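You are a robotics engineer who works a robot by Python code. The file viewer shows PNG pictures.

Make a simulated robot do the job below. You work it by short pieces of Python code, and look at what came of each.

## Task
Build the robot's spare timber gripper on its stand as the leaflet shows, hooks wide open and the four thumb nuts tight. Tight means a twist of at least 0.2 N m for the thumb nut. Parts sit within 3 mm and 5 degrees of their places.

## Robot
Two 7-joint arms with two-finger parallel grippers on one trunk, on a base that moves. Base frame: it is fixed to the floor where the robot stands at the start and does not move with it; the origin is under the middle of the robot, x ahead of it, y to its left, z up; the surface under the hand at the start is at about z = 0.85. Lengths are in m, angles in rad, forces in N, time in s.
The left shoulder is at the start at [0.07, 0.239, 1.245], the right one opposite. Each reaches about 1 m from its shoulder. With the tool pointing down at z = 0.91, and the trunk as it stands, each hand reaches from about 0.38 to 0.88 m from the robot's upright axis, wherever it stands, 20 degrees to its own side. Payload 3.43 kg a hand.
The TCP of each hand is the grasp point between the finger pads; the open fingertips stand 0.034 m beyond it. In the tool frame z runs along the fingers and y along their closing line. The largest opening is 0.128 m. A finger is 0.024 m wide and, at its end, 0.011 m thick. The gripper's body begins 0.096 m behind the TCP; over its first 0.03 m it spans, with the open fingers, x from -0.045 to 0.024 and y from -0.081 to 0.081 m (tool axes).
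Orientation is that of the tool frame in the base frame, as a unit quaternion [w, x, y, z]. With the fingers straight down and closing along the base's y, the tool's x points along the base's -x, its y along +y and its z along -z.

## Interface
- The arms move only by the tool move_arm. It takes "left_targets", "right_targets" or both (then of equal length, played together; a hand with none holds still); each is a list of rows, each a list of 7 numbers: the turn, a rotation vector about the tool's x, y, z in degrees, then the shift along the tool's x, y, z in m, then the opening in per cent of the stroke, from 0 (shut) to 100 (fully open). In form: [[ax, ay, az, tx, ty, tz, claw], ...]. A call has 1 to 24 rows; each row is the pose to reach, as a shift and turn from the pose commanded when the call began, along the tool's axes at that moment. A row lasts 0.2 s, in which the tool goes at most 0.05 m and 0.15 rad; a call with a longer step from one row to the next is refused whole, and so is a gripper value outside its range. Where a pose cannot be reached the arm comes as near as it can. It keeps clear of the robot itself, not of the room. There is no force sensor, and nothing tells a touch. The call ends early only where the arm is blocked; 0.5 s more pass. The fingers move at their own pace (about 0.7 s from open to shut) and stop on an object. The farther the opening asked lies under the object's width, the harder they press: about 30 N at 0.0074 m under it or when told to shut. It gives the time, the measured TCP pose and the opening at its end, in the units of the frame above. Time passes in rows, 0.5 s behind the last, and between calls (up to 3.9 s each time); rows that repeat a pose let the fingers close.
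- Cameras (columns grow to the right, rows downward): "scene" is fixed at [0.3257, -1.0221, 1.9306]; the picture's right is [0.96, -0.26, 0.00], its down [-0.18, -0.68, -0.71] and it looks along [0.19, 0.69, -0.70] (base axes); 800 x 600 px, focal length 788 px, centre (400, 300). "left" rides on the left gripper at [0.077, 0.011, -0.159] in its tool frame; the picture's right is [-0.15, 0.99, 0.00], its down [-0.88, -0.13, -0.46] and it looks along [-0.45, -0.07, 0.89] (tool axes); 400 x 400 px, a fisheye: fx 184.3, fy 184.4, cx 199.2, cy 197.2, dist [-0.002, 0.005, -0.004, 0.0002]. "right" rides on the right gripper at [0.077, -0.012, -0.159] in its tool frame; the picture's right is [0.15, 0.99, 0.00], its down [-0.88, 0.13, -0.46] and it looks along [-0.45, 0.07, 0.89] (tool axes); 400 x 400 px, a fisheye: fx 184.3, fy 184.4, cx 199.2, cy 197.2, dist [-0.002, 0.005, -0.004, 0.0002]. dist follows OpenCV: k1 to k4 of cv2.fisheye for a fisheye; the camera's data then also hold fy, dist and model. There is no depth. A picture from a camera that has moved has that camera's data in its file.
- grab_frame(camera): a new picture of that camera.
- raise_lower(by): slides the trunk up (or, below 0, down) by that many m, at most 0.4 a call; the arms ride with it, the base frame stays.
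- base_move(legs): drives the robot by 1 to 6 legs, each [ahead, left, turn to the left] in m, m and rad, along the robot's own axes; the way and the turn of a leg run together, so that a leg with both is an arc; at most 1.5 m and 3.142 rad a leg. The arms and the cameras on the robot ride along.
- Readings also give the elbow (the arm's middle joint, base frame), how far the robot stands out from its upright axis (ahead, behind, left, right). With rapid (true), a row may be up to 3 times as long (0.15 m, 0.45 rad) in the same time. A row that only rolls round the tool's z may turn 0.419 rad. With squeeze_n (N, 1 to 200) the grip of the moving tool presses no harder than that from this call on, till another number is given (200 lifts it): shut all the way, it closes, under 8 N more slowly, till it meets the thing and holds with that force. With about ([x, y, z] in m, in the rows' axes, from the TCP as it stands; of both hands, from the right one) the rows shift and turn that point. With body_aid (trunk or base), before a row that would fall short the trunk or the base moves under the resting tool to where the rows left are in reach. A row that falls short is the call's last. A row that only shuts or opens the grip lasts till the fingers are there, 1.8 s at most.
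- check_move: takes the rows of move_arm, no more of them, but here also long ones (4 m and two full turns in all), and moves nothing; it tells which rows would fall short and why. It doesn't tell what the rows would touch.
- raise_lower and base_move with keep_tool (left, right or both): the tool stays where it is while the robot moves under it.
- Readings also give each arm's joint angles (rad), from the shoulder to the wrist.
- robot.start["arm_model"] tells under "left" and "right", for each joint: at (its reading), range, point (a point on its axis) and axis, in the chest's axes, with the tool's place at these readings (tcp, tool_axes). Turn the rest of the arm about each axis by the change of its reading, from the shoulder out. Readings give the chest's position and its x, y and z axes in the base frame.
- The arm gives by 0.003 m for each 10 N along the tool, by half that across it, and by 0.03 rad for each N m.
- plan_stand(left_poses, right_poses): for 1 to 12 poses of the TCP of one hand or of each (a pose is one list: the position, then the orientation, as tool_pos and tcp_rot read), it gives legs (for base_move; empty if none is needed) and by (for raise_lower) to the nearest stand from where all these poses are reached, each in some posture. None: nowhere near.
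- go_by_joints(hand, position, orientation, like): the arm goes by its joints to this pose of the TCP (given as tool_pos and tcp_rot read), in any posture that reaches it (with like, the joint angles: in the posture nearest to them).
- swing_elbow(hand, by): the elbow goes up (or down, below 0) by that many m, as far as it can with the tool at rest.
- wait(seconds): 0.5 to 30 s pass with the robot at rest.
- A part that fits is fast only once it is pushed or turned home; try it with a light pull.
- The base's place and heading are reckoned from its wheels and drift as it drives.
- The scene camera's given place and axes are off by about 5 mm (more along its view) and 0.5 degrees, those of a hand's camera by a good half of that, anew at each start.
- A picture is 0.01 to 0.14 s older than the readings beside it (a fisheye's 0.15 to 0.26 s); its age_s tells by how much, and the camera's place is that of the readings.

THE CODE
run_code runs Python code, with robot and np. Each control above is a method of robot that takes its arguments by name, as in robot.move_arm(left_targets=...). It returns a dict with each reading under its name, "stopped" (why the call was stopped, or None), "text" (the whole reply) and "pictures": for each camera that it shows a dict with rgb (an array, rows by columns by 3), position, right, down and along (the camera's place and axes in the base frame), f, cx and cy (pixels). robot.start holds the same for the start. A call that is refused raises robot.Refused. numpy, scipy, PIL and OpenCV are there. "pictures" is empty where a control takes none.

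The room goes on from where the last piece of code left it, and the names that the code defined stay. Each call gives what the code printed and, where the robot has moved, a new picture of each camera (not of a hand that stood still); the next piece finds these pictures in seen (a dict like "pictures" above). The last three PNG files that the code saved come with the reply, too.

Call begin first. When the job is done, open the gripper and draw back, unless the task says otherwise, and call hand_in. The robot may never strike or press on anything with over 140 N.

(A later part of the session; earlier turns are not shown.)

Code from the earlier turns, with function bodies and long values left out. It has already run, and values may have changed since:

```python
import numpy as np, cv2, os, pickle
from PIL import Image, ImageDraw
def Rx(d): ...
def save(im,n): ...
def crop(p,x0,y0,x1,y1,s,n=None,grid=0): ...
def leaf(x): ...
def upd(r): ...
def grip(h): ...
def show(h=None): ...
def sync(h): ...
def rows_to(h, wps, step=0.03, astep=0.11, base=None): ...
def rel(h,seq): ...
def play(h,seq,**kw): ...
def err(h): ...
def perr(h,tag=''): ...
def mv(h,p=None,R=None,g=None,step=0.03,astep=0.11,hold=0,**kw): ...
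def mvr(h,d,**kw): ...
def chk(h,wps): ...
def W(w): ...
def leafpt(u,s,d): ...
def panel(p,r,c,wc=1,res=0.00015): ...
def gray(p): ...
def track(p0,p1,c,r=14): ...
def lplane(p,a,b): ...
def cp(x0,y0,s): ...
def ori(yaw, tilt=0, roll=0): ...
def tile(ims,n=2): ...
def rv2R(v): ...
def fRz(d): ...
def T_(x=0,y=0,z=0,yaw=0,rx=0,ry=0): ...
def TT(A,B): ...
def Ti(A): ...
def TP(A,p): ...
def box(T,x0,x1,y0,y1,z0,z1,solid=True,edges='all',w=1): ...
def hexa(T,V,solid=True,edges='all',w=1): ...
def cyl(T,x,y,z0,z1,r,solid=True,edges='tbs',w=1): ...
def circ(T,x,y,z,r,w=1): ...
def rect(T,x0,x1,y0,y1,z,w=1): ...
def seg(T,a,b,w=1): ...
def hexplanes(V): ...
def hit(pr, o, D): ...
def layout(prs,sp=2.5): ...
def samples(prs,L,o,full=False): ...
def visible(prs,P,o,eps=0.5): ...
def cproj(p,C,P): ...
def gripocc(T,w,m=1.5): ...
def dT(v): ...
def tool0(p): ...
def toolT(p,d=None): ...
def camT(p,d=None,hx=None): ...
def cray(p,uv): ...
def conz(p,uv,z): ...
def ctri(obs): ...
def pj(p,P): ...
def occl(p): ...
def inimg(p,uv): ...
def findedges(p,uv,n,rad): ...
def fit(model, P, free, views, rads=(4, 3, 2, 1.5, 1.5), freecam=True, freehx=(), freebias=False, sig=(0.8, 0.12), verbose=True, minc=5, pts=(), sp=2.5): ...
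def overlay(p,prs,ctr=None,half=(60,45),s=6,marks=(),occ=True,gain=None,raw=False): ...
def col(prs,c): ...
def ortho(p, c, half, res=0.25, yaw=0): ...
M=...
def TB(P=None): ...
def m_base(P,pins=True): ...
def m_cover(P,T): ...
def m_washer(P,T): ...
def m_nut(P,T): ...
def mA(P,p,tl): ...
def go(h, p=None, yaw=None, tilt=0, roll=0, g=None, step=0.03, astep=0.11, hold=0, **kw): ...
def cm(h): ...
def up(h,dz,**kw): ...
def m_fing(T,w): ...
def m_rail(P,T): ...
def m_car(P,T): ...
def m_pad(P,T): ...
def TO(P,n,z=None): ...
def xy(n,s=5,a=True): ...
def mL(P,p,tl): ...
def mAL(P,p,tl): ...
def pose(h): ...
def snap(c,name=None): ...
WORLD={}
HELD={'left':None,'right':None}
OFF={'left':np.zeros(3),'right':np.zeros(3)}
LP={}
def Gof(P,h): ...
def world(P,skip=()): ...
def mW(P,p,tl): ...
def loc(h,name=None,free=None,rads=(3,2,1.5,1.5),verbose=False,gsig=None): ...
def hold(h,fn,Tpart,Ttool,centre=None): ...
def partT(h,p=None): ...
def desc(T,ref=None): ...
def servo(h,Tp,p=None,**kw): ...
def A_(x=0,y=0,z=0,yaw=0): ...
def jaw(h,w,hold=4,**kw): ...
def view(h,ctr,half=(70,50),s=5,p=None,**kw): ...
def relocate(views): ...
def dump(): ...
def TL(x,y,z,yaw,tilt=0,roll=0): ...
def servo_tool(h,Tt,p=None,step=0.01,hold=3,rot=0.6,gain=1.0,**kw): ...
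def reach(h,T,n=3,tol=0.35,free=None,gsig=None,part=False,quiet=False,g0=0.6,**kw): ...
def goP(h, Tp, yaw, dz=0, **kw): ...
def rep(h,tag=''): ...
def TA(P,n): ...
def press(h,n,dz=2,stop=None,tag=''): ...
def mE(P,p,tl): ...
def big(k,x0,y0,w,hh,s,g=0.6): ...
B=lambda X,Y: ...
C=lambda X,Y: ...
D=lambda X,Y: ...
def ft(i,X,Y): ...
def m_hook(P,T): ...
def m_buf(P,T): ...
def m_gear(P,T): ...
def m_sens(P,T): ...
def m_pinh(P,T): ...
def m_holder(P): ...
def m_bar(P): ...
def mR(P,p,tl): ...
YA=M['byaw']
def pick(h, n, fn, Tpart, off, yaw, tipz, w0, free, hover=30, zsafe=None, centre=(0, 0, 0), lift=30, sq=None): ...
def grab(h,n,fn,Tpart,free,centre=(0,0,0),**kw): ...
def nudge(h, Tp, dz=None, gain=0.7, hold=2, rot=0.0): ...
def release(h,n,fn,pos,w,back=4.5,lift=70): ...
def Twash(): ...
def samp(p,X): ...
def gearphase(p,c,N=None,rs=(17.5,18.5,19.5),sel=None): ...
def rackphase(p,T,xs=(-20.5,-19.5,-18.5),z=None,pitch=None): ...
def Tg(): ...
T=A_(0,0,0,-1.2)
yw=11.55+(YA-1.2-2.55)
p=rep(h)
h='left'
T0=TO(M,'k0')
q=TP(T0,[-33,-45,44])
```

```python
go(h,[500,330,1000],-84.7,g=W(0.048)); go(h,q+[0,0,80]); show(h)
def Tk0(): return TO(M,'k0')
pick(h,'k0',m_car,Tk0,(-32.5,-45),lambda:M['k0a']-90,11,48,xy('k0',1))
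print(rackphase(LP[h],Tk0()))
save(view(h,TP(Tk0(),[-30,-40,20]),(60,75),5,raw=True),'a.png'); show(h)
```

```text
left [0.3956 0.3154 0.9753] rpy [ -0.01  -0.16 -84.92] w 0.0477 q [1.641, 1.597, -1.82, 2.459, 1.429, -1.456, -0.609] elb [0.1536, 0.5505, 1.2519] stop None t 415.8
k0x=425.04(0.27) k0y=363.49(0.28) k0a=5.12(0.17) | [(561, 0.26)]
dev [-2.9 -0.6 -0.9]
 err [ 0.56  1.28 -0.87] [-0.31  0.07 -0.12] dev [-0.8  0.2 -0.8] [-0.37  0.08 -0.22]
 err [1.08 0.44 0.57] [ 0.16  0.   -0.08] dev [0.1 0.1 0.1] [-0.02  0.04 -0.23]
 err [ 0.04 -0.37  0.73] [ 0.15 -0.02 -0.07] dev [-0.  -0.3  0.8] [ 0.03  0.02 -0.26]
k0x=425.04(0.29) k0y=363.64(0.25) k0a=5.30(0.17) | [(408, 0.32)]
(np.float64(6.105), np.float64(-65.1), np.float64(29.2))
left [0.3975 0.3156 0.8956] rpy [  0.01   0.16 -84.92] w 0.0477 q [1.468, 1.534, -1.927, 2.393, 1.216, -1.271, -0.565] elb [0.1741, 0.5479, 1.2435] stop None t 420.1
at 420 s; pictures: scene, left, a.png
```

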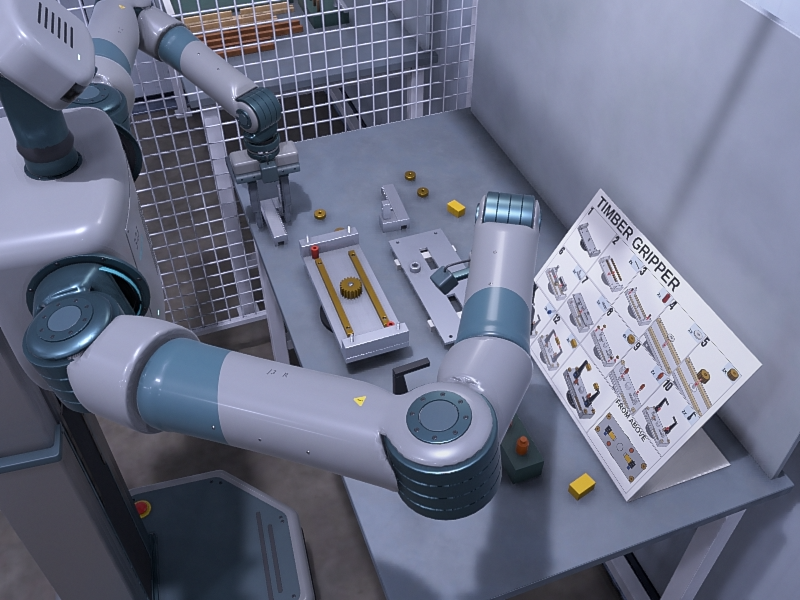

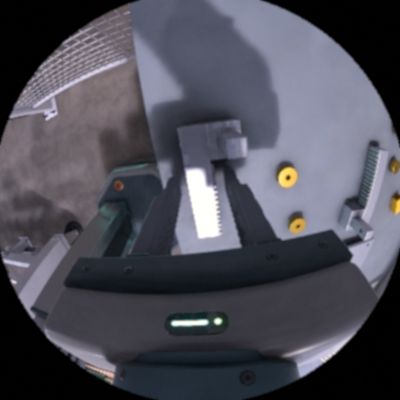

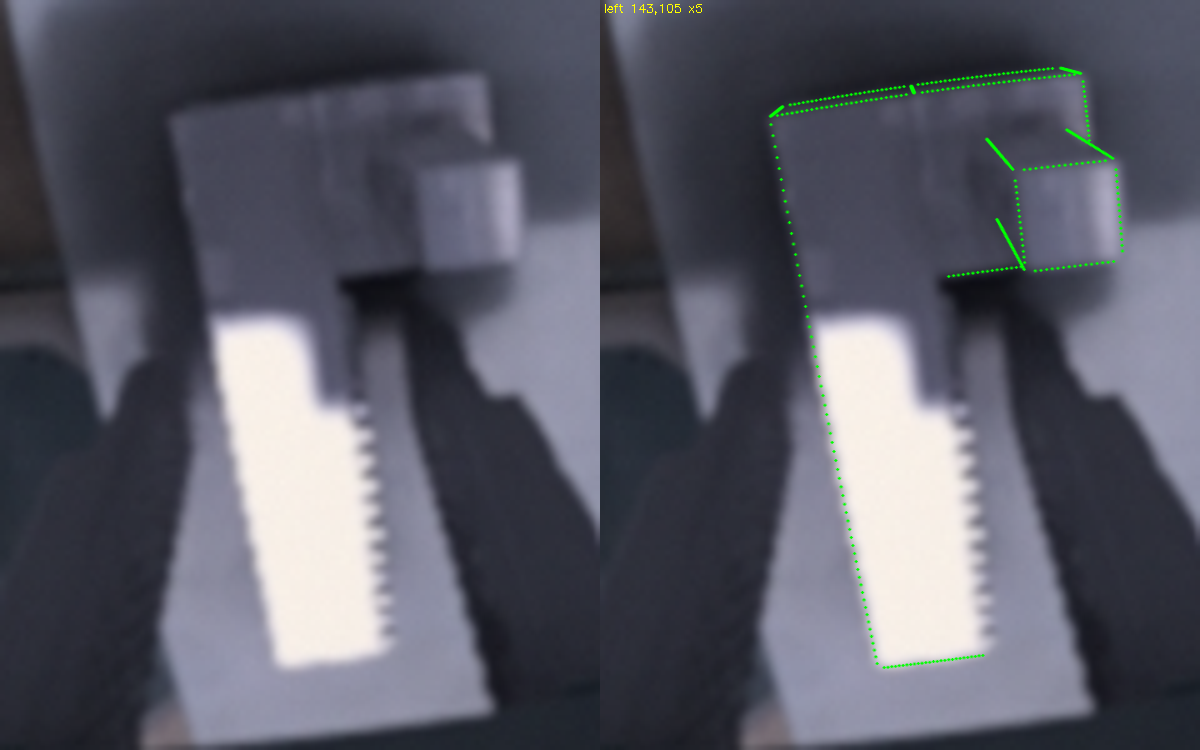

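```python
w=jaw(h,0,6); p=loc(h,free=xy('k0',1)); print(w,p['dev'])
hold(h,m_car,Tk0(),toolT(p)); WORLD.pop('k0'); print(HELD[h]['G'])
up(h,30,step=0.008,hold=3); p=loc(h,gsig=(.5,.5,.3,.5,1,.4))
a1=view(h,TP(partT(h),[-30,-40,20]),(60,75),4)
up(h,50,step=0.015); go(h,[500,300,1015],step=0.02); go(h,[530,150,1015],step=0.02)
T=A_(0,93.3,0); goP(h,T,YA-90,dz=62,step=0.02); goP(h,T,YA-90,dz=45,step=0.01,hold=3); show(h)
p=loc(h,gsig=(.5,.5,.3,.5,1,.4)); print(desc(partT(h)))
save(tile([a1,view(h,TP(partT(h),[-20,-40,20]),(90,75),4)]),'a.png')
```

```text
k0x=425.08(0.29) k0y=363.67(0.27) k0a=5.20(0.17) | [(401, 0.36)]
27.3 [-0.3868 -0.3431  0.8029]
(array([45.5017, 32.8772, 45.7922]), array([[ 0.002 ,  1.    ,  0.0009],
       [ 1.    , -0.002 ,  0.0003],
       [ 0.0003,  0.0009, -1.    ]]))
gl0=-0.14(0.21) gl1=0.17(0.20) gl2=0.03(0.27) gl3=-0.11(0.29) gl4=0.08(0.19) gl5=0.03(0.14) | [(557, 0.27)]
left [0.4661 0.0628 0.9937] rpy [ -0.08   0.08 -84.35] w 0.0273 q [1.553, 0.787, -1.66, 2.438, 1.482, -1.517, 0.183] elb [0.4553, 0.4029, 1.2555] stop None t 431.9
gl0=-0.11(0.25) gl1=0.18(0.35) gl2=0.05(0.28) gl3=-0.04(0.34) gl4=0.04(0.24) gl5=0.02(0.37) | [(1342, 0.33)]
[ 1.15 92.66 47.6 ] rot [0.08 0.04 0.17]
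at 432 s; pictures: scene, left, a.png
```

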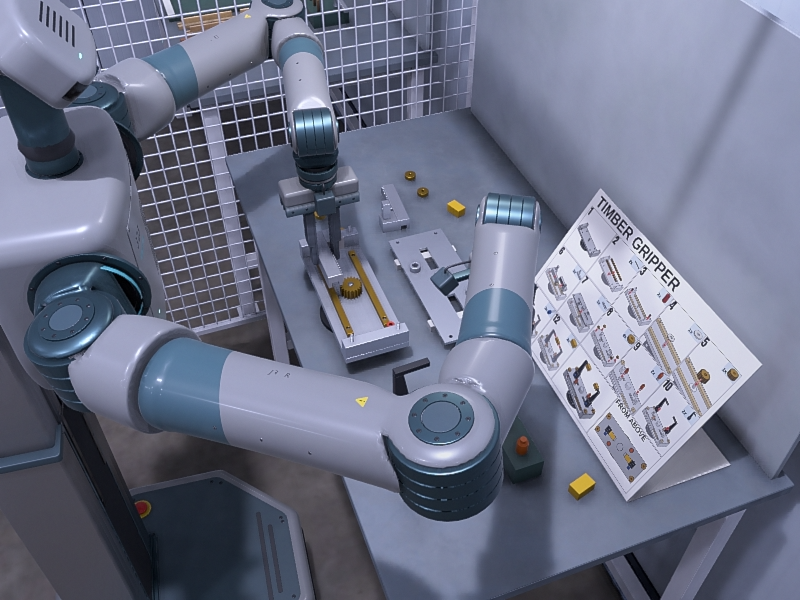

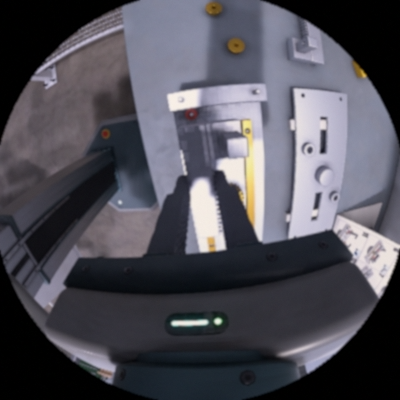

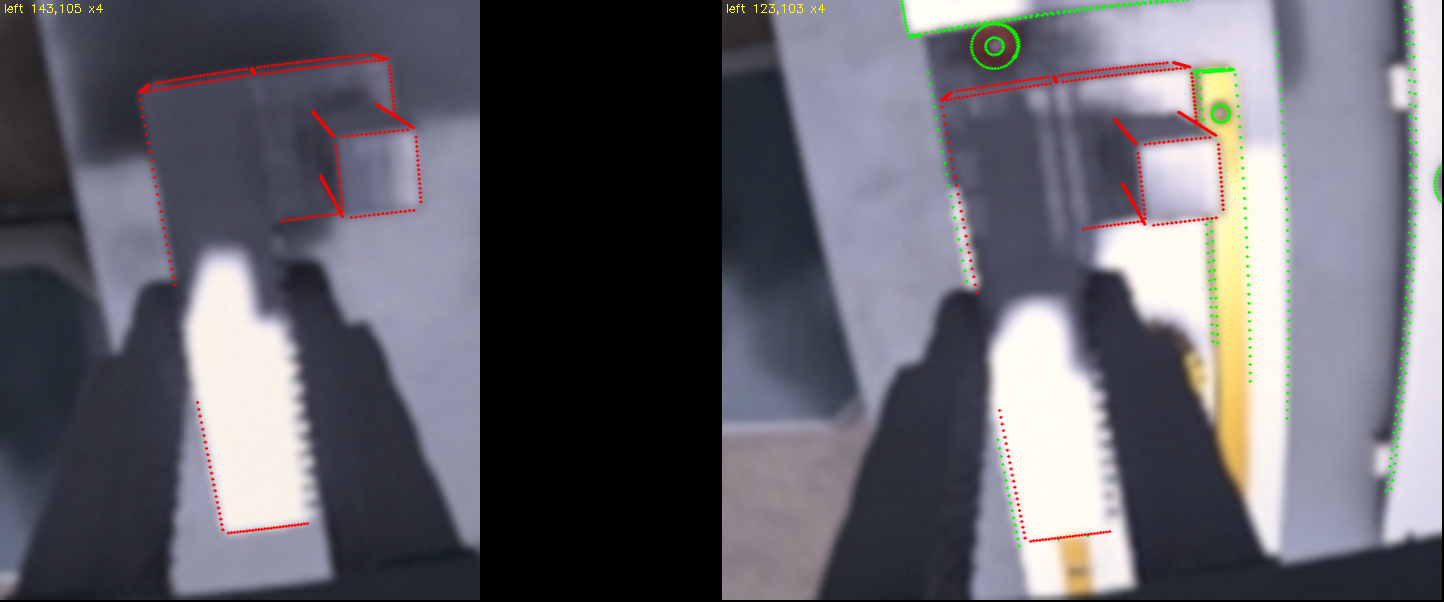

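```python
reach(h,A_(-0.3,93.3,34),2,part=True); reach(h,A_(-0.3,93.3,28.5),1,part=True)
T=A_(-0.3,93.3,0)
for dz in (0,-1.5,-1.5,-1.5,-2,-2):
    nudge(h,T,dz,gain=0.5,rot=0.4); p=rep(h)
    if p['dev'][2]-OFF[h][2]>3: break
```

```text
err [-1.32  0.87  1.19] [0.04 0.15 0.2 ] dev [-0.3  0.3  2.8] [-0.    0.2   0.12]
 err [-1.17  0.11 -0.68] [0.14 0.04 0.15] dev [-1.1  0.1  1.8] [0.11 0.15 0.16]
 err [0.63 0.36 0.61] [0.11 0.07 0.15] dev [0.1 0.4 2.7] [0.14 0.2  0.22]
 part [ 0.25 92.46 29.12] rot [-0.23 -0.02 -0.31] dev [ 0.  -0.2  2.9] [-0.15  0.11 -0.19] w 27.3
 part [ 0.43 92.34 27.07] rot [-0.02  0.   -0.29] dev [ 0.5 -0.7  2.2] [-0.03  0.14 -0.29] w 27.3
 part [-0.01 93.75 25.16] rot [-0.07  0.01 -0.25] dev [0.2 0.3 1.9] [-0.09  0.14 -0.36] w 27.3
 part [-0.39 93.63 24.41] rot [ 0.21 -0.02  0.24] dev [ 0.3 -0.   2.4] [0.16 0.14 0.02] w 27.3
 part [ 0.7  93.97 21.91] rot [0.19 0.14 0.26] dev [1.5 0.5 1.9] [0.21 0.29 0.14] w 27.3
 part [ 0.03 93.33 19.87] rot [-0.29 -0.22 -0.25] dev [0.8 0.7 2.1] [-0.16 -0.05 -0.26] w 27.3
at 439 s; pictures: scene, left
```

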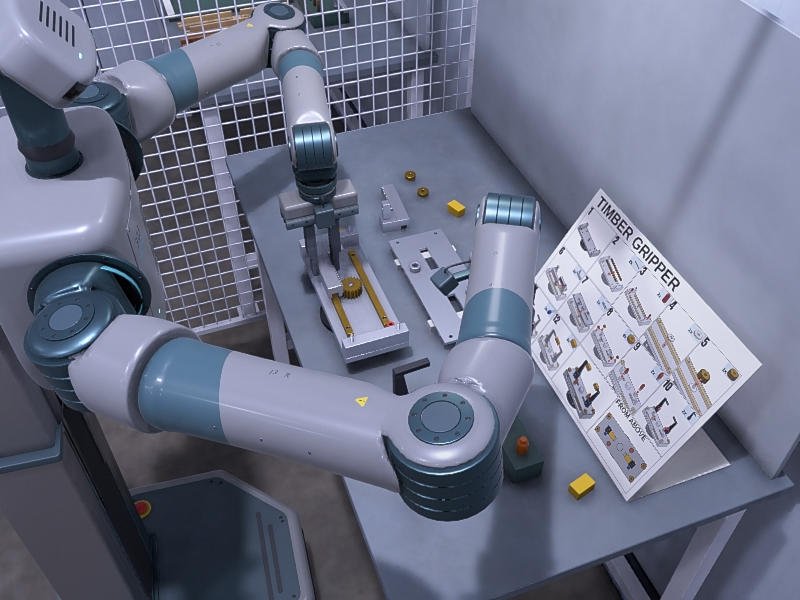

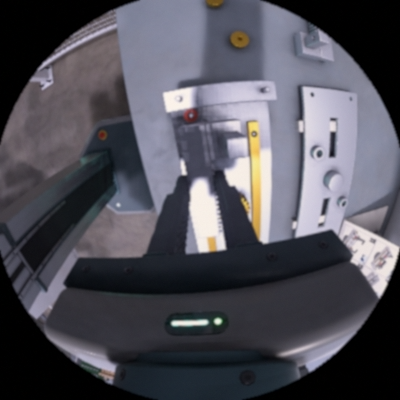

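```python
T=A_(0,93.3,0)
for dz in (-3,-3,-2,-2,-2,-2,-2,-2,-2,-2):
    nudge(h,T,dz,gain=0.4,rot=0.0); p=rep(h)
    if p['dev'][2]-OFF[h][2]>3.5: break
p=loc(h,gsig=(.5,.5,.3,.5,1,.4)); print(desc(partT(h)))
save(view(h,TP(partT(h),[-20,-40,20]),(90,75),4,raw=True),'a.png')
```

```text
part [-0.93 92.99 16.47] rot [-0.28 -0.18 -0.25] dev [-0.1  0.2  1.7] [-0.16 -0.   -0.26] w 27.3
 part [-0.8  93.59 12.39] rot [-0.33 -0.19 -0.27] dev [-0.4  0.7  0.6] [-0.21 -0.02 -0.28] w 27.3
 part [-0.16 93.46 11.14] rot [-0.23 -0.18 -0.21] dev [-0.   0.7  1.3] [-0.11 -0.   -0.22] w 27.3
 part [ 0.41 92.58 10.07] rot [-0.27 -0.18 -0.23] dev [ 0.5 -0.1  2.3] [-0.15 -0.   -0.24] w 27.3
 part [ 0.62 93.47  7.84] rot [-0.3  -0.23 -0.3 ] dev [0.7 0.6 2. ] [-0.17 -0.06 -0.31] w 27.3
 part [-0.23 93.4   6.4 ] rot [-0.34 -0.31 -0.17] dev [0.2 0.5 2.6] [-0.21 -0.14 -0.19] w 27.3
 part [-0.16 92.76  3.34] rot [-0.26 -0.3  -0.2 ] dev [ 0.2 -0.1  1.5] [-0.13 -0.12 -0.21] w 27.3
 part [ 0.09 92.92  2.23] rot [-0.3  -0.2  -0.23] dev [ 0.5 -0.1  2.4] [-0.17 -0.02 -0.24] w 27.3
 part [-0.19 93.82  1.78] rot [ 0.02 -0.03 -0.21] dev [0.3 0.3 3.8] [ 0.13  0.17 -0.22] w 27.3
 part [-0.11 94.13  1.95] rot [ 0.01 -0.16 -0.23] dev [0.2 0.9 5.9] [ 0.13  0.04 -0.25] w 27.3
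gl0=-0.09(0.23) gl1=0.10(0.26) gl2=0.05(0.28) gl3=-0.01(0.29) gl4=0.07(0.24) gl5=0.02(0.34) | [(1144, 0.37)]
[-0.19 94.11  1.96] rot [ 0.05 -0.13 -0.23]
at 446 s; pictures: scene, left, a.png
```

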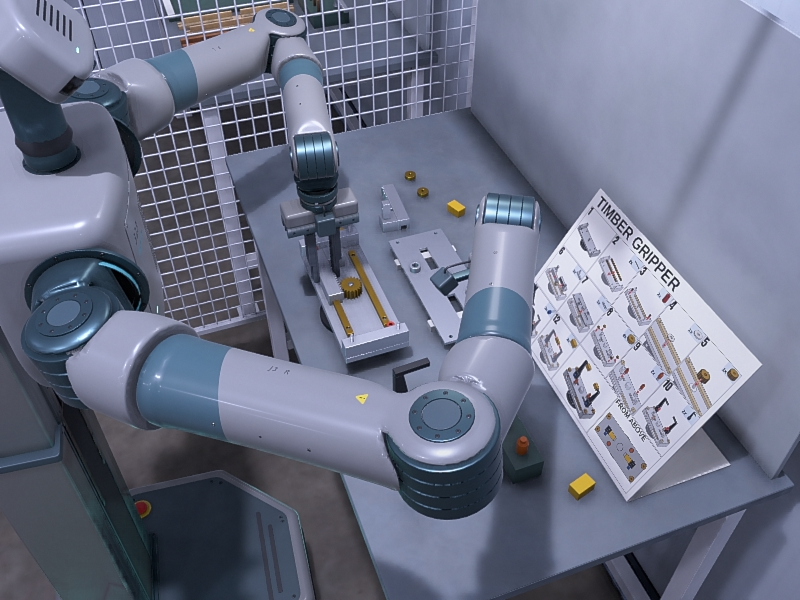

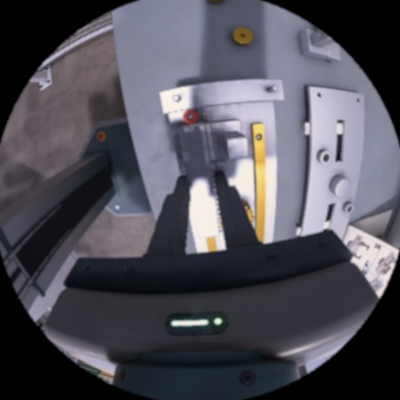

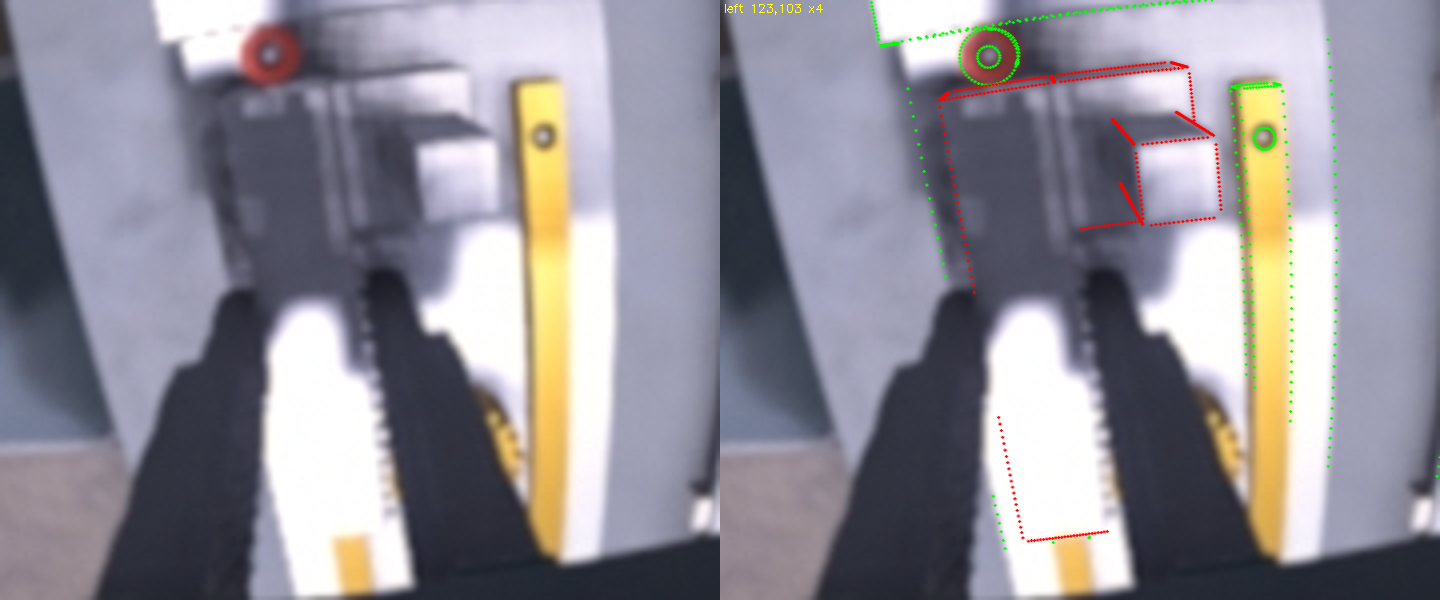

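```python
release(h,'k0',m_car,(0,94,0.8,0),42,back=3.5,lift=75)
go(h,TP(TB(),[10,-40,120]),hold=3); p=loc(h,free=dict(k0x=1,k0y=1,k0z=1,k0a=.5)); print(np.array(gearphase(p,TP(TB(),[0,0,23.8]),20,rs=(18,19,20),sel=lambda a:(np.cos(np.radians(a))>-0.6)))-[0,YA,0])
a1=view(h,TP(TB(),[0,20,20]),(50,70),5,raw=True)
T1=TO(M,'k1'); q=TP(T1,[-32.5,-45,45])
go(h,[560,120,1015]); go(h,q+[0,0,100],M['k1a']-270,g=W(0.048))
def Tk1(): return TO(M,'k1')
pick(h,'k1',m_car,Tk1,(-32.5,-45),lambda:M['k1a']-270,11,48,xy('k1',1))
print(rackphase(LP[h],Tk1()))
w=jaw(h,0,6); p=loc(h,free=xy('k1',1)); print(w,p['dev'])
hold(h,m_car,Tk1(),toolT(p)); WORLD.pop('k1'); print(HELD[h]['G'])
up(h,30,step=0.008,hold=3); p=loc(h,gsig=(.5,.5,.3,.5,1,.4))
save(tile([a1,view(h,TP(partT(h),[-30,-40,20]),(60,70),5)]),'a.png')
```

```text
open 42.3
k0x=0.27(0.35) k0y=94.03(0.34) k0z=0.68(0.94) k0a=0.01(0.45) | [(1565, 0.3)]
[20.      0.0376  1.0549]
k1x=626.76(0.22) k1y=251.11(0.25) k1a=180.63(0.17) | [(484, 0.25)]
dev [-0.6  0.7  1.2]
 err [-0.63 -1.01 -3.02] [-0.   -0.18 -0.15] dev [-1.3 -0.6 -1.3] [ 0.06 -0.16 -0.11]
 err [ 0.39 -0.47 -0.58] [-0.01 -0.15 -0.13] dev [-0.6 -0.7 -0.7] [ 0.05 -0.2  -0.16]
 err [ 0.38 -0.37 -0.34] [-0.03 -0.16 -0.13] dev [-0.3 -1.  -1. ] [ 0.03 -0.27 -0.21]
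k1x=626.60(0.20) k1y=251.37(0.26) k1a=180.45(0.15) | [(456, 0.29)]
(np.float64(6.035), np.float64(-66.52), np.float64(29.7))
k1x=626.48(0.65) k1y=251.57(0.36) k1a=180.63(0.42) | [(404, 0.32)]
27.099999999999998 [-0.4007 -0.7617 -0.7861]
(array([-44.4065, -33.0634,  44.8081]), array([[-0.0012, -1.    , -0.0002],
       [-1.    ,  0.0012,  0.001 ],
       [-0.001 ,  0.0002, -1.    ]]))
gl0=-0.21(0.34) gl1=-0.06(0.39) gl2=-0.06(0.28) gl3=-0.06(0.44) gl4=0.16(0.80) gl5=0.02(0.25) | [(417, 0.31)]
at 463 s; pictures: scene, left
```

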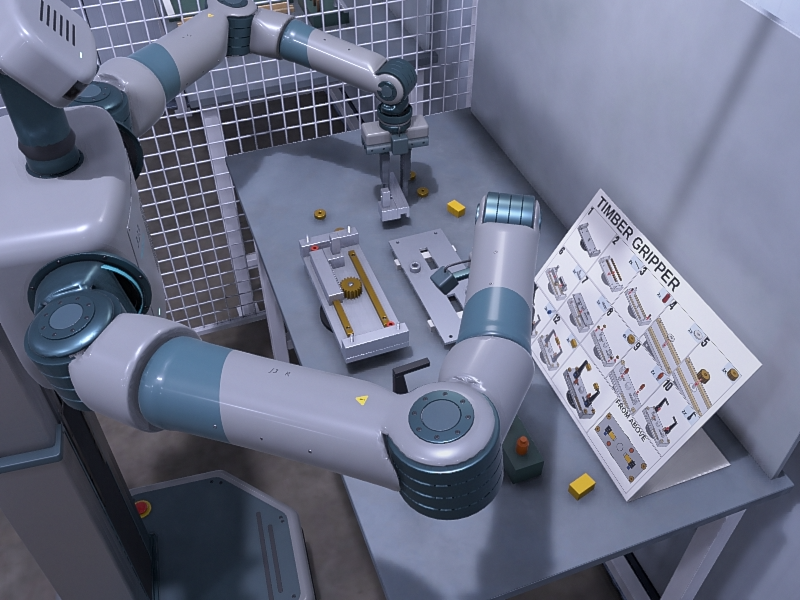

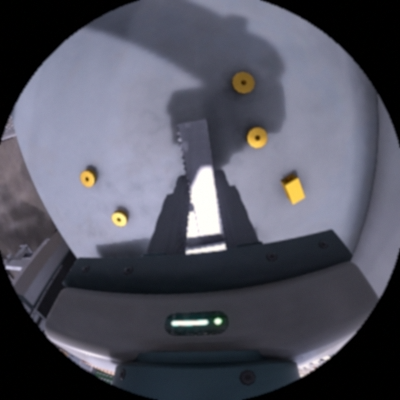

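```python
def save(im,n):
    im=Image.fromarray(np.ascontiguousarray(im))
    if max(im.size)>1990: f=1990/max(im.size); im=im.resize((int(im.size[0]*f),int(im.size[1]*f)),Image.LANCZOS)
    im.save(n)
up(h,105,step=0.02); T=A_(0,-93.5,0,180)
goP(h,T,YA-90,dz=84,step=0.025); goP(h,T,YA-90,dz=48,step=0.01,hold=3); show(h)
p=loc(h,gsig=(.5,.5,.3,.5,1,.4)); print(desc(partT(h)))
reach(h,A_(0.2,-93.5,34,180),2,part=True); reach(h,A_(0.2,-93.5,28.5,180),1,part=True)
p=LP[h]; print(np.array(gearphase(p,TP(TB(),[0,0,23.8]),20,rs=(18,19,20)))-[0,YA,0])
save(tile([view(h,TP(TB(),[20,-20,25]),(60,70),5),ortho(p,TP(TB(),[5,0,23.8]),(35,35),0.1,yaw=YA)]),'a.png')
```

```text
left [ 0.5399 -0.026   0.9941] rpy [ -0.17  -0.15 -84.76] w 0.0271 q [1.545, 0.541, -1.642, 2.143, 1.504, -1.508, 0.127] elb [0.5121, 0.3144, 1.2544] stop None t 470.4
gl0=-0.12(0.35) gl1=-0.45(0.40) gl2=0.01(0.28) gl3=-0.11(0.46) gl4=0.24(0.86) gl5=-0.41(0.26) | [(1395, 0.31)]
[ -0.37 -94.28  49.31] rot [  -0.37    0.21 -179.86]
 err [-0.58  0.73  1.91] [0.12 0.28 0.15] dev [-0.4 -0.2  2.4] [ 0.1   0.33 -0.03]
 err [ 0.48 -0.3   0.23] [0.14 0.3  0.16] dev [ 0.2 -0.6  2.3] [0.16 0.46 0.03]
 err [-0.07  0.17 -1.07] [-0.25 -0.18  0.13] dev [-0.3 -0.   1. ] [-0.17  0.1   0.07]
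[20.     -0.8315  2.1869]
at 473 s; pictures: scene, left, a.png
```

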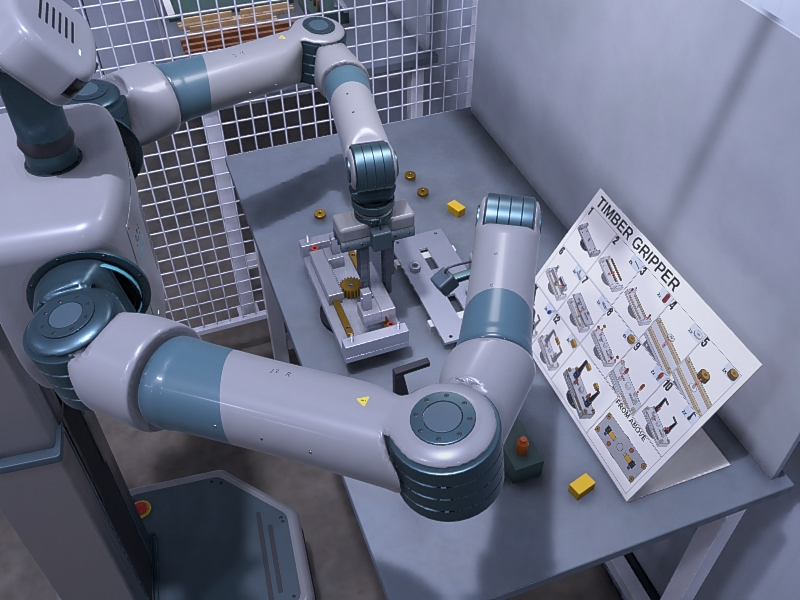

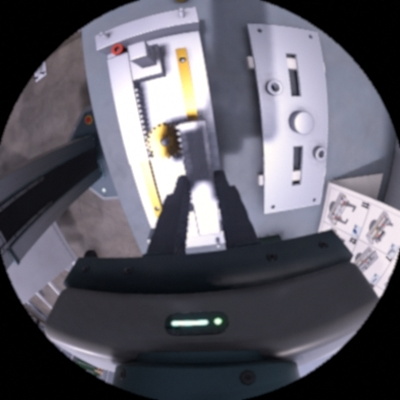

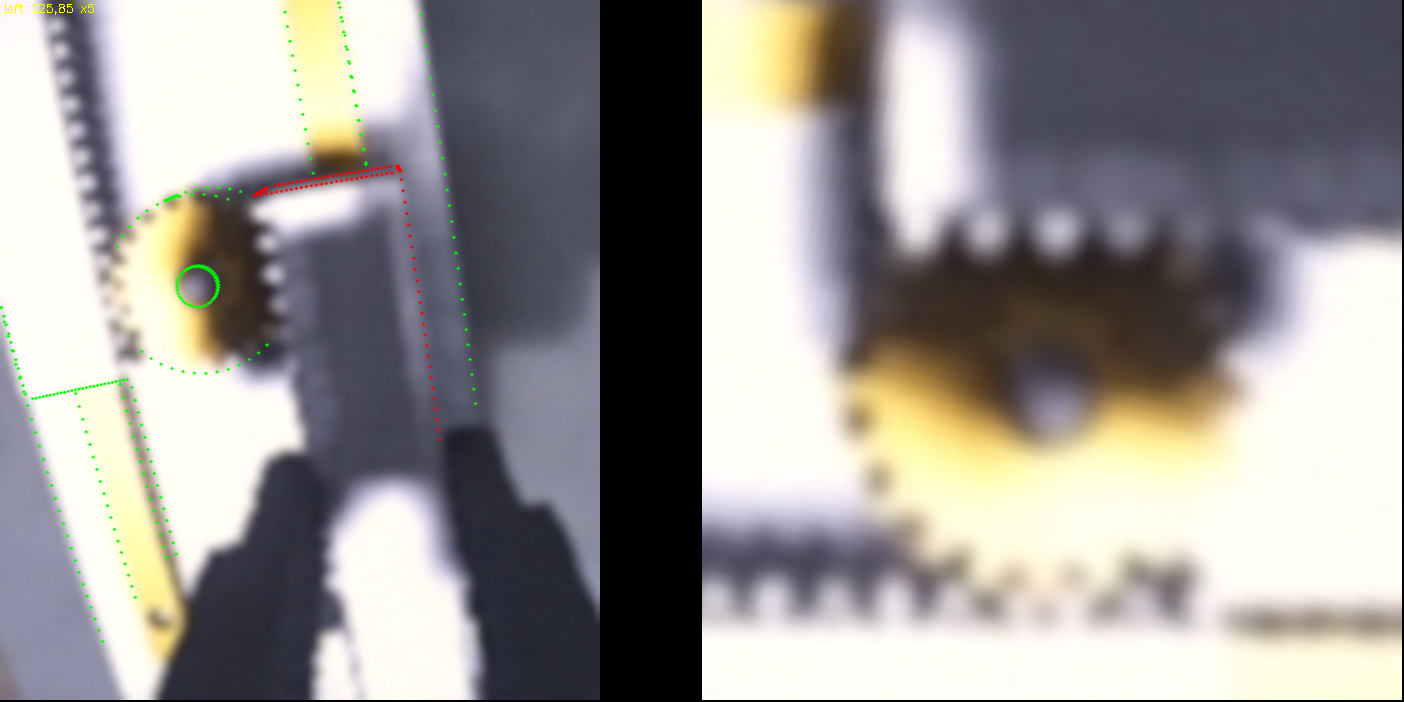

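```python
M['gl5']=-0.1; M['gl1']=-0.15
T=A_(0.2,-94.2,0,180)
for dz in (0,-1.5,-1.5,-1.5,-2,-2,-3):
    nudge(h,T,dz,gain=0.55); p=rep(h)
    if p['dev'][2]-OFF[h][2]>3: break
```

```text
part [  0.23 -93.92  27.69] rot [ -0.29   0.44 179.79] dev [-0.4 -0.1  1.3] [-0.18  0.07  0.04] w 27.1
 part [  0.74 -93.97  26.21] rot [ -0.28   0.47 179.78] dev [0.1 0.  1.3] [-0.2   0.07  0.03] w 27.1
 part [  0.82 -94.84  25.33] rot [ -0.34   0.44 179.77] dev [ 0.6 -0.7  1.9] [-0.18  0.03  0.03] w 27.1
 part [  0.65 -94.03  23.38] rot [ -0.3    0.49 179.8 ] dev [ 0.7 -0.2  1.5] [-0.21  0.06  0.05] w 27.1
 part [ -0.12 -94.52  21.83] rot [ -0.24   0.45 179.84] dev [ 0.2 -0.6  1.9] [-0.19  0.1   0.09] w 27.1
 part [  0.07 -94.43  19.8 ] rot [ -0.34   0.45 179.74] dev [ 0.3 -0.8  1.9] [-0.18  0.04 -0.01] w 27.1
 part [  0.09 -94.14  16.88] rot [ -0.23   0.45 179.81] dev [ 0.2 -0.6  1.9] [-0.19  0.11  0.06] w 27.1
at 478 s; pictures: scene, left
```

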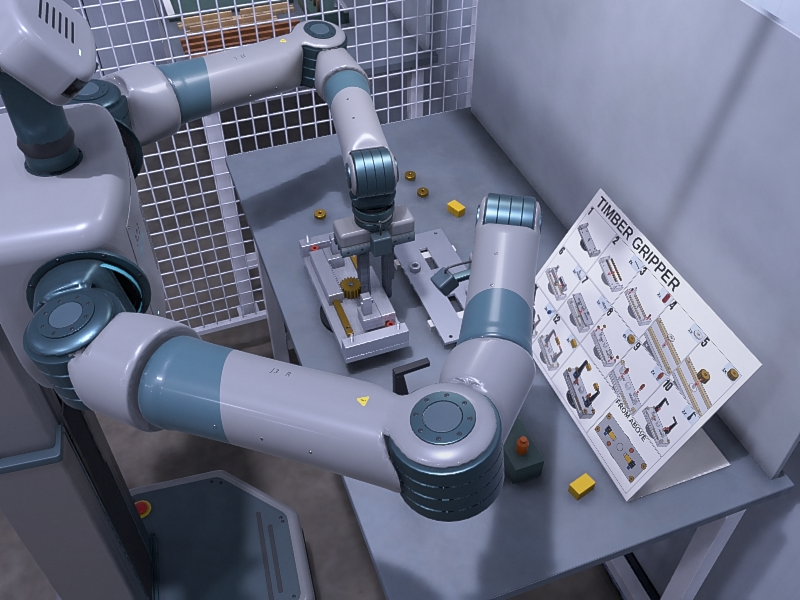

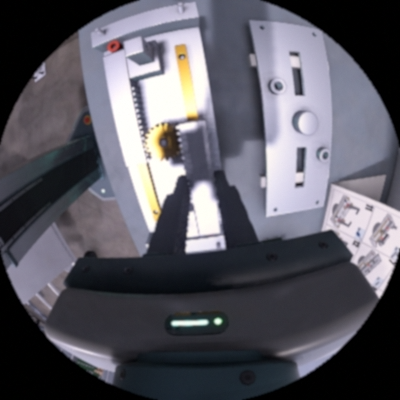

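```python
T=A_(0,-94.1,0,180)
for dz in (-3,-2,-2,-2,-2,-2,-2,-2,-2,-2):
    nudge(h,T,dz,gain=0.3); p=rep(h)
    if p['dev'][2]-OFF[h][2]>3.2: break
if (TT(Ti(TB()),partT(h))[0][2])<3:
    release(h,'k1',m_car,(0,-94,0.8,180),42,back=3.0,lift=80)
    go(h,[600,200,1050],-40,g=100); go(h,[640,330,1060],0)
    h='right'; go(h,[600,-100,1060],0); vs=[]
    for P_,y,t in (([50,0,110],YA,0),([50,0,115],YA,30)):
        go(h,TP(TB(),P_),y,t,hold=3); vs.append(loc(h))
    fr={n+k:1 for n in('k0','k1') for k in 'xyza'}; fr.update(g0z=1,f0z=1,f1z=1,f0y=1,f1y=1)
    fit(mW,M,fr,vs,rads=(2,2,1.5))
    save(tile([overlay(p,None,TP(TB(),[0,0,20]),(120,50),6) for p in vs],1),'a.png')
```

```text
part [  0.58 -93.97  14.2 ] rot [ -0.28   0.49 179.8 ] dev [ 0.7 -0.4  2.3] [-0.21  0.07  0.05] w 27.1
 part [ -0.13 -93.52  11.55] rot [ -0.23   0.49 179.79] dev [0.1 0.1 1.6] [-0.22  0.1   0.04] w 27.1
 part [ -0.18 -94.28   8.84] rot [ -0.23   0.46 179.81] dev [ 0.1 -0.5  0.9] [-0.19  0.1   0.06] w 27.1
 part [  0.16 -94.19   6.83] rot [ -0.26   0.53 179.8 ] dev [ 0.3 -0.4  0.9] [-0.24  0.08  0.05] w 27.1
 part [ -0.19 -93.86   4.55] rot [ -0.23   0.47 179.79] dev [ 0.  -0.2  0.6] [-0.21  0.1   0.04] w 27.1
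 part [  0.08 -93.87   4.  ] rot [ -0.29   0.4  179.89] dev [ 0.1 -0.1  2.1] [-0.15  0.07  0.14] w 27.1
 part [ -0.34 -93.92   2.08] rot [ -0.26   0.25 179.78] dev [-0.1 -0.2  2.3] [-0.06  0.1   0.03] w 27.1
 part [ -0.26 -93.94   1.98] rot [  0.19   0.13 179.79] dev [ 0.1 -0.2  4.1] [-0.01  0.39  0.04] w 27.1
 part [ -0.3  -94.01   1.92] rot [  0.18   0.17 179.78] dev [-0.1 -0.3  6. ] [-0.04  0.38  0.03] w 27.1
open 42.4
k0x=0.16(0.15) k0y=94.27(0.16) k0z=0.32(0.33) k0a=-0.21(0.10) k1x=-0.23(0.19) k1y=-94.60(0.17) k1z=0.90(0.34) k1a=179.92(0.16) g0z=3.81(0.73) f0z=1.10(0.71) f1z=0.95(0.56) f0y=-120.77(0.52) f1y=120.90(0.41) | [(2710, 0.23), (3036, 0.2)]
at 498 s; pictures: scene, right, left, a.png
```

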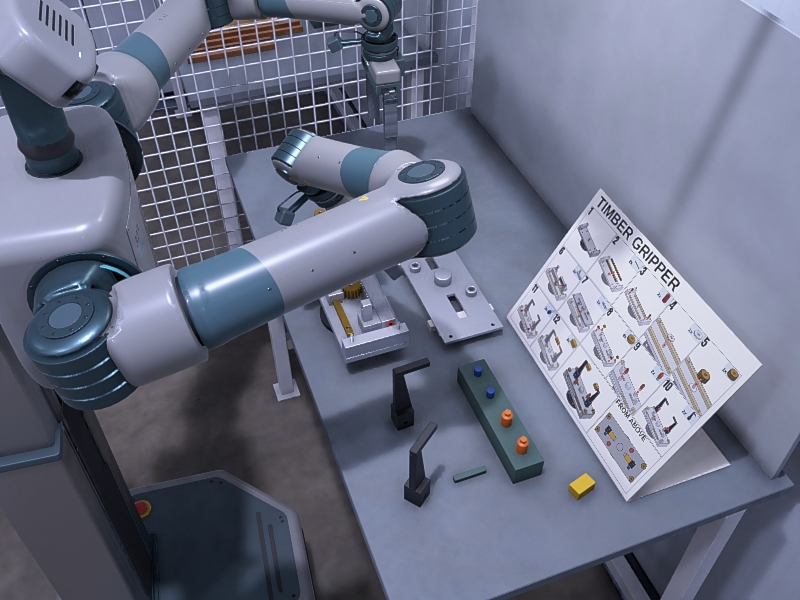

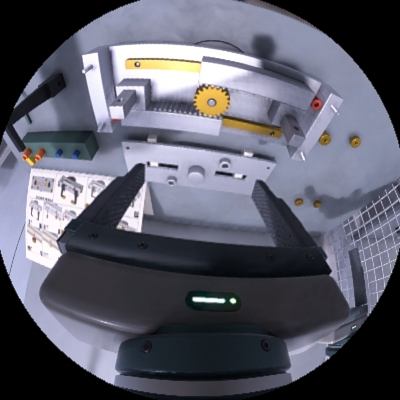

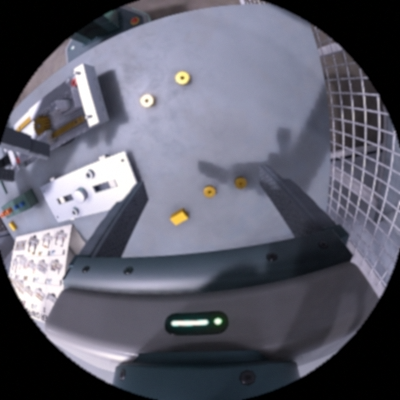

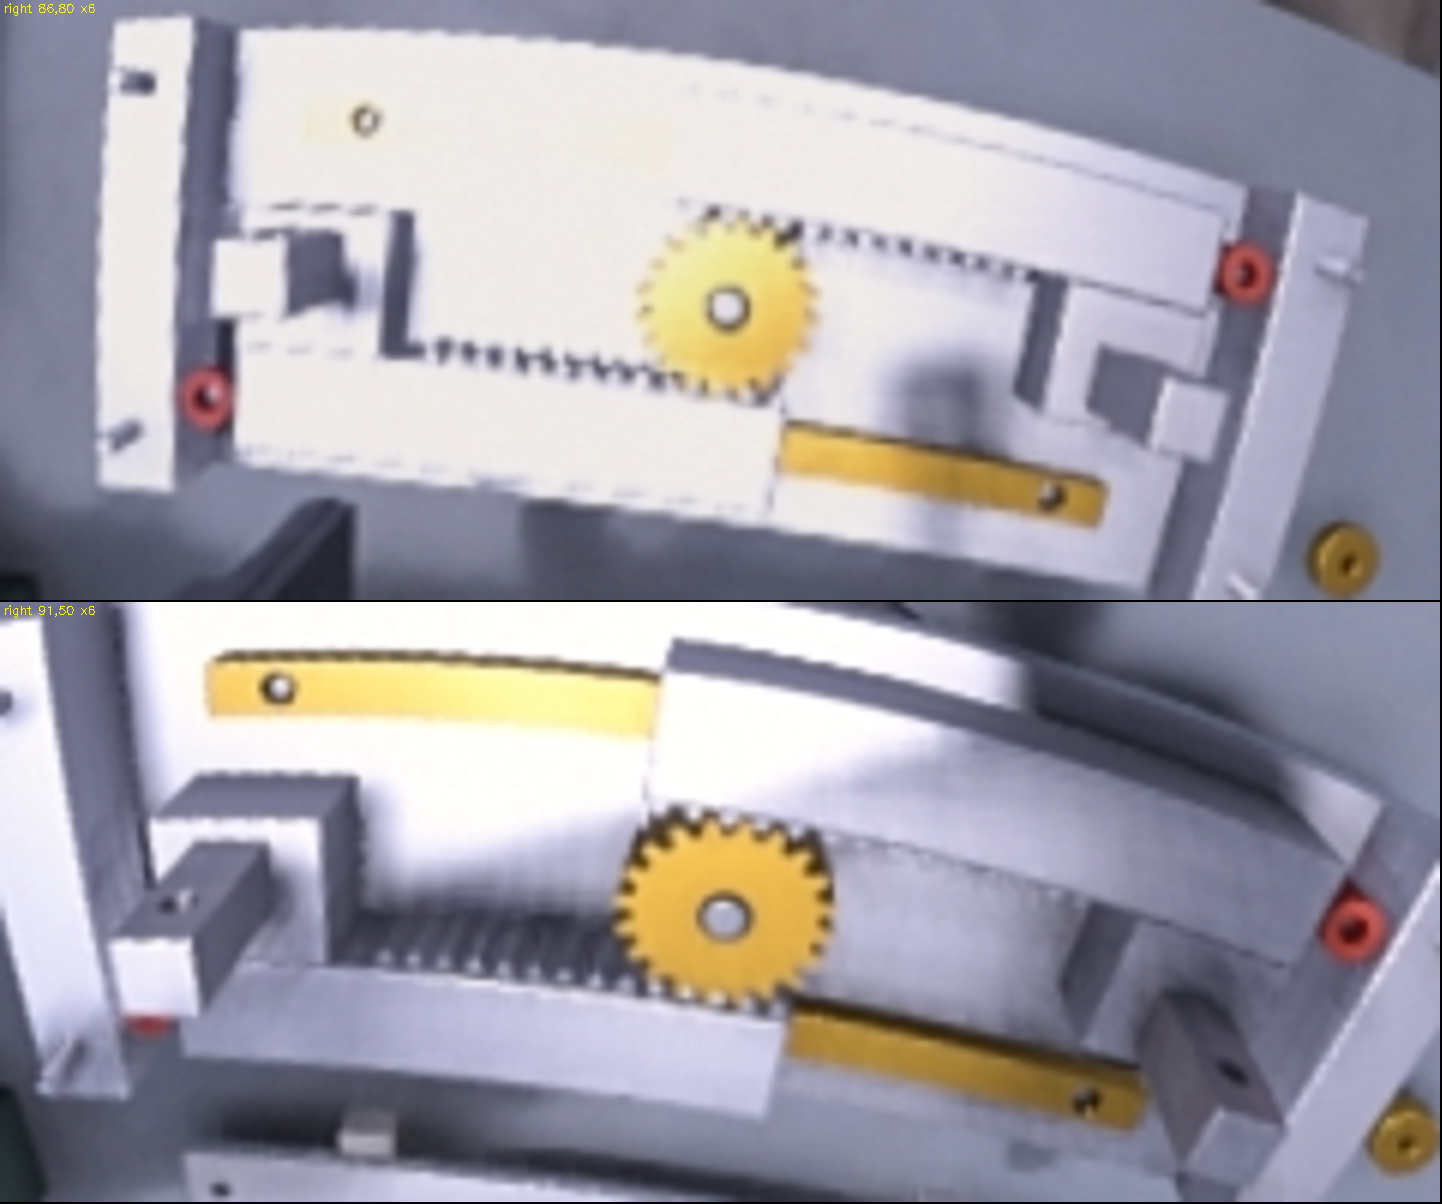

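```python
M.update(k0z=0.6,k1z=0.6,g0z=4.3,f0z=0.6,f1z=0.6,k0a=0,k1a=180,k0x=0,k1x=0,ct=6); dump()
def Tc(): return T_(M['cx'],M['cy'],M['cz'],M['cyaw'])
go(h,[640,30,1020],YA,g=W(0.052))
frc=dict(cx=1,cy=1,cyaw=.5)
pick(h,'cover',m_cover,Tc,(0,0),YA,2,52,frc)
w=jaw(h,0,6); p=loc(h,free=frc); print(w,p['dev'])
hold(h,m_cover,Tc(),toolT(p)); WORLD.pop('cover'); print(HELD[h]['G'])
up(h,25,step=0.006,hold=3); p=loc(h,gsig=(.5,.5,.4,.7,.7,.5)); print(p['dev'],desc(partT(h)))
save(view(h,(200,170),(150,70),5),'a.png')
```

```text
cx=686.33(0.13) cy=36.90(0.14) cyaw=5.54(0.07) | [(1582, 0.27)]
dev [-0.3 -1.7 -0.8]
 err [ 0.37  0.36 -0.33] [-0.04 -0.05  0.02] dev [ 0.6  0.  -0.7] [-0.1  -0.01 -0.09]
 err [-0.1  -0.17 -0.7 ] [-0.06 -0.08 -0.03] dev [ 0.4 -0.3 -1.3] [-0.14 -0.06 -0.13]
 err [-0.36  0.01  0.38] [-0.07 -0.1  -0.02] dev [ 0.  -0.3 -0.8] [-0.17 -0.11 -0.14]
cx=686.32(0.12) cy=36.97(0.16) cyaw=5.59(0.07) | [(1211, 0.3)]
cx=686.27(0.12) cy=36.99(0.16) cyaw=5.60(0.06) | [(1216, 0.29)]
33.300000000000004 [ 0.2505 -0.2746 -0.7263]
(array([-0.0916,  0.1438, 36.4828]), array([[-1.    ,  0.0021,  0.0002],
       [ 0.0021,  1.    , -0.0017],
       [-0.0002, -0.0017, -1.    ]]))
gr0=-0.04(0.10) gr1=0.05(0.13) gr2=0.07(0.14) gr3=0.02(0.09) gr4=-0.14(0.18) gr5=0.06(0.06) | [(1510, 0.28)]
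[ 1.6974  0.5372 -0.3546] [186.21   0.56  -4.84] rot [-0.03  0.    0.04]
at 508 s; pictures: scene, right, a.png
```

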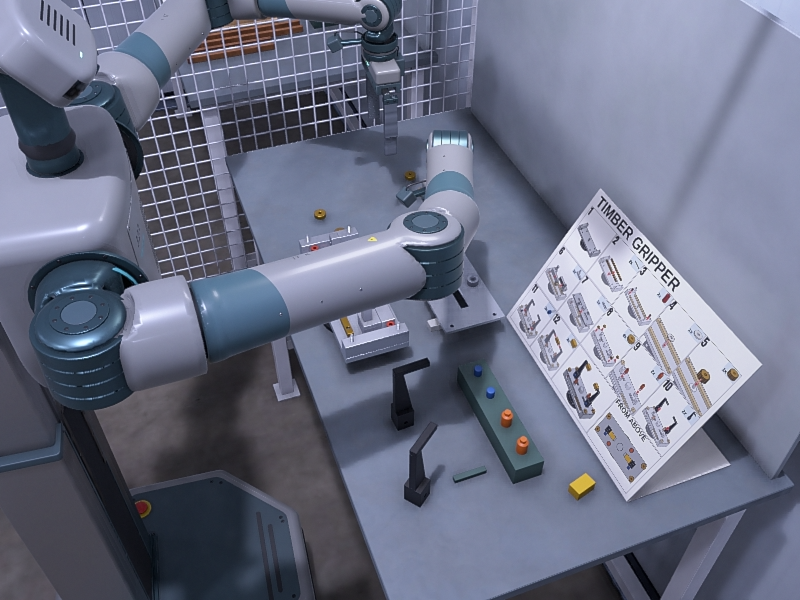

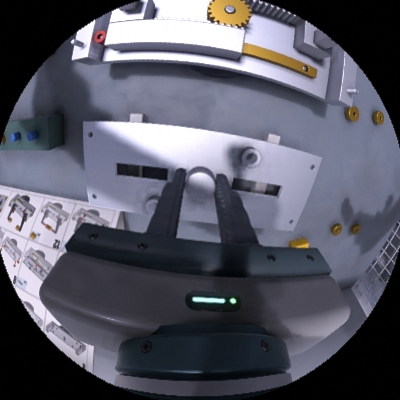

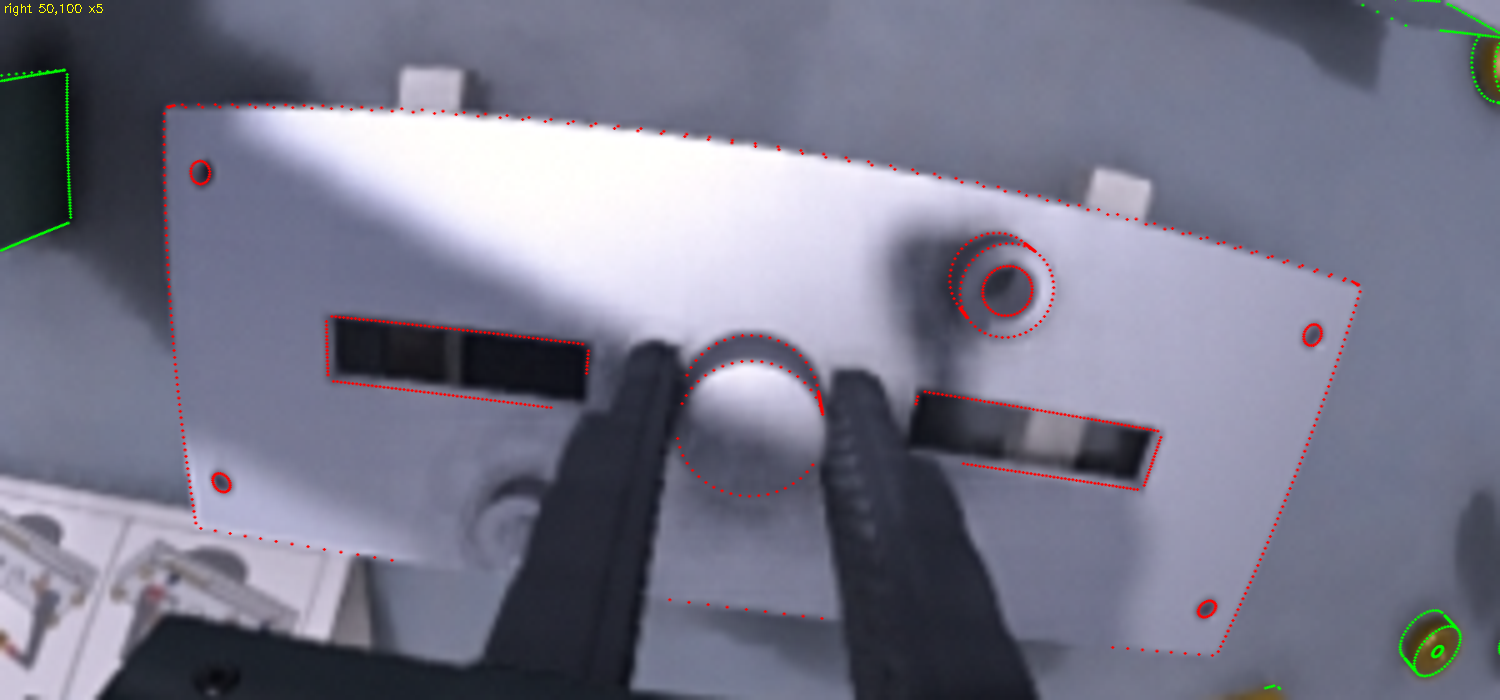

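```python
def obs(ho,hh,sig=(.6,.6,.6,.3,.3,.3),name=None,rads=(3,2,1.5,1.5),free=None):
    # look with hand ho at the part held by hh ; part pose as deviation from hh's own estimate
    T0=partT(hh); st=world(M); P=dict(M); P.update({'o%d'%i:0. for i in range(6)}); fn=HELD[hh]['fn']; RB=TB()[1]
    def Tp(P): return (T0[0]+RB@[P['o0'],P['o1'],P['o2']],rv2R(RB@np.radians([P['o3'],P['o4'],P['o5']]))@T0[1])
    p=snap(ho,name); p['occ']=gripocc(toolT(LP[hh]),grip(hh)*1000)
    mod=lambda P,p,tl: (world(P) if free else st)+col(fn(P,Tp(P)),(255,0,0))
    fit(mod,P,dict({'o%d'%i:s for i,s in enumerate(sig) if s>0},**(free or {})),[p],rads=rads,sp=3); p['prs']=mod(P,p,None); p['Tp']=Tp(P); p['P']=P
    print('  seen by',ho,desc(p['Tp'])); p['dev']=toolT(p)[0]-cm(ho); p['adev']=np.zeros(3); LP[ho]=p
    return p
up(h,100,step=0.015); T=A_(0,0,33)
goP(h,T,YA,dz=62,step=0.015,hold=3); p=loc(h,gsig=(.3,.3,.3,.5,.5,.4)); print(desc(partT(h)))
goP(h,T,YA,dz=52,step=0.01,hold=3); rep(h)
go('left',TP(TB(),[10,260,130]),YA-90); go('left',TP(TB(),[0,215,65]),YA-90,step=0.015,hold=3); show()
p=rep(h); pl=obs('left',h)
save(tile([view(h,(200,170),(150,70),4),overlay(pl,pl['prs'],TP(TB(),[0,130,40]),(75,50),6,raw=True)],1),'a.png')
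```

```text
gr0=-0.04(0.10) gr1=-0.05(0.12) gr2=-0.01(0.14) gr3=0.01(0.08) gr4=-0.18(0.17) gr5=0.07(0.06) | [(1474, 0.21)]
[-0.16 -0.99 96.05] rot [-0.08 -0.12  0.04]
 part [-0.22 -0.21 85.14] rot [-0.01 -0.16  0.06] dev [-0.3 -0.2  0.1] [-0.09  0.03  0.  ] w 33.3
left [0.4796 0.2347 0.9682] rpy [  0.    0.  -84.6] w 0.1279 q [1.484, 1.246, -1.658, 2.344, 1.426, -1.468, -0.367] elb [0.2972, 0.5169, 1.2442] stop None t 520.0
right [0.5026 0.0192 1.0232] rpy [0.   0.   5.47] w 0.0333 q [1.676, -0.031, -1.681, 1.822, -1.503, 1.436, -1.395] elb [0.5552, -0.3102, 1.3059] stop None t 520.0
 part [-0.06 -0.2  85.12] rot [-0.03 -0.16  0.05] dev [-0.1 -0.2  0.1] [-0.12  0.02  0.  ] w 33.3
o0=0.00(0.60) o1=0.00(0.60) o2=0.00(0.60) o3=0.00(0.30) o4=0.00(0.30) o5=0.00(0.30) | [(451, 0.22)]
  seen by left [-0.06 -0.2  85.12] rot [-0.03 -0.16  0.05]
at 520 s; pictures: scene, right, left, a.png
```

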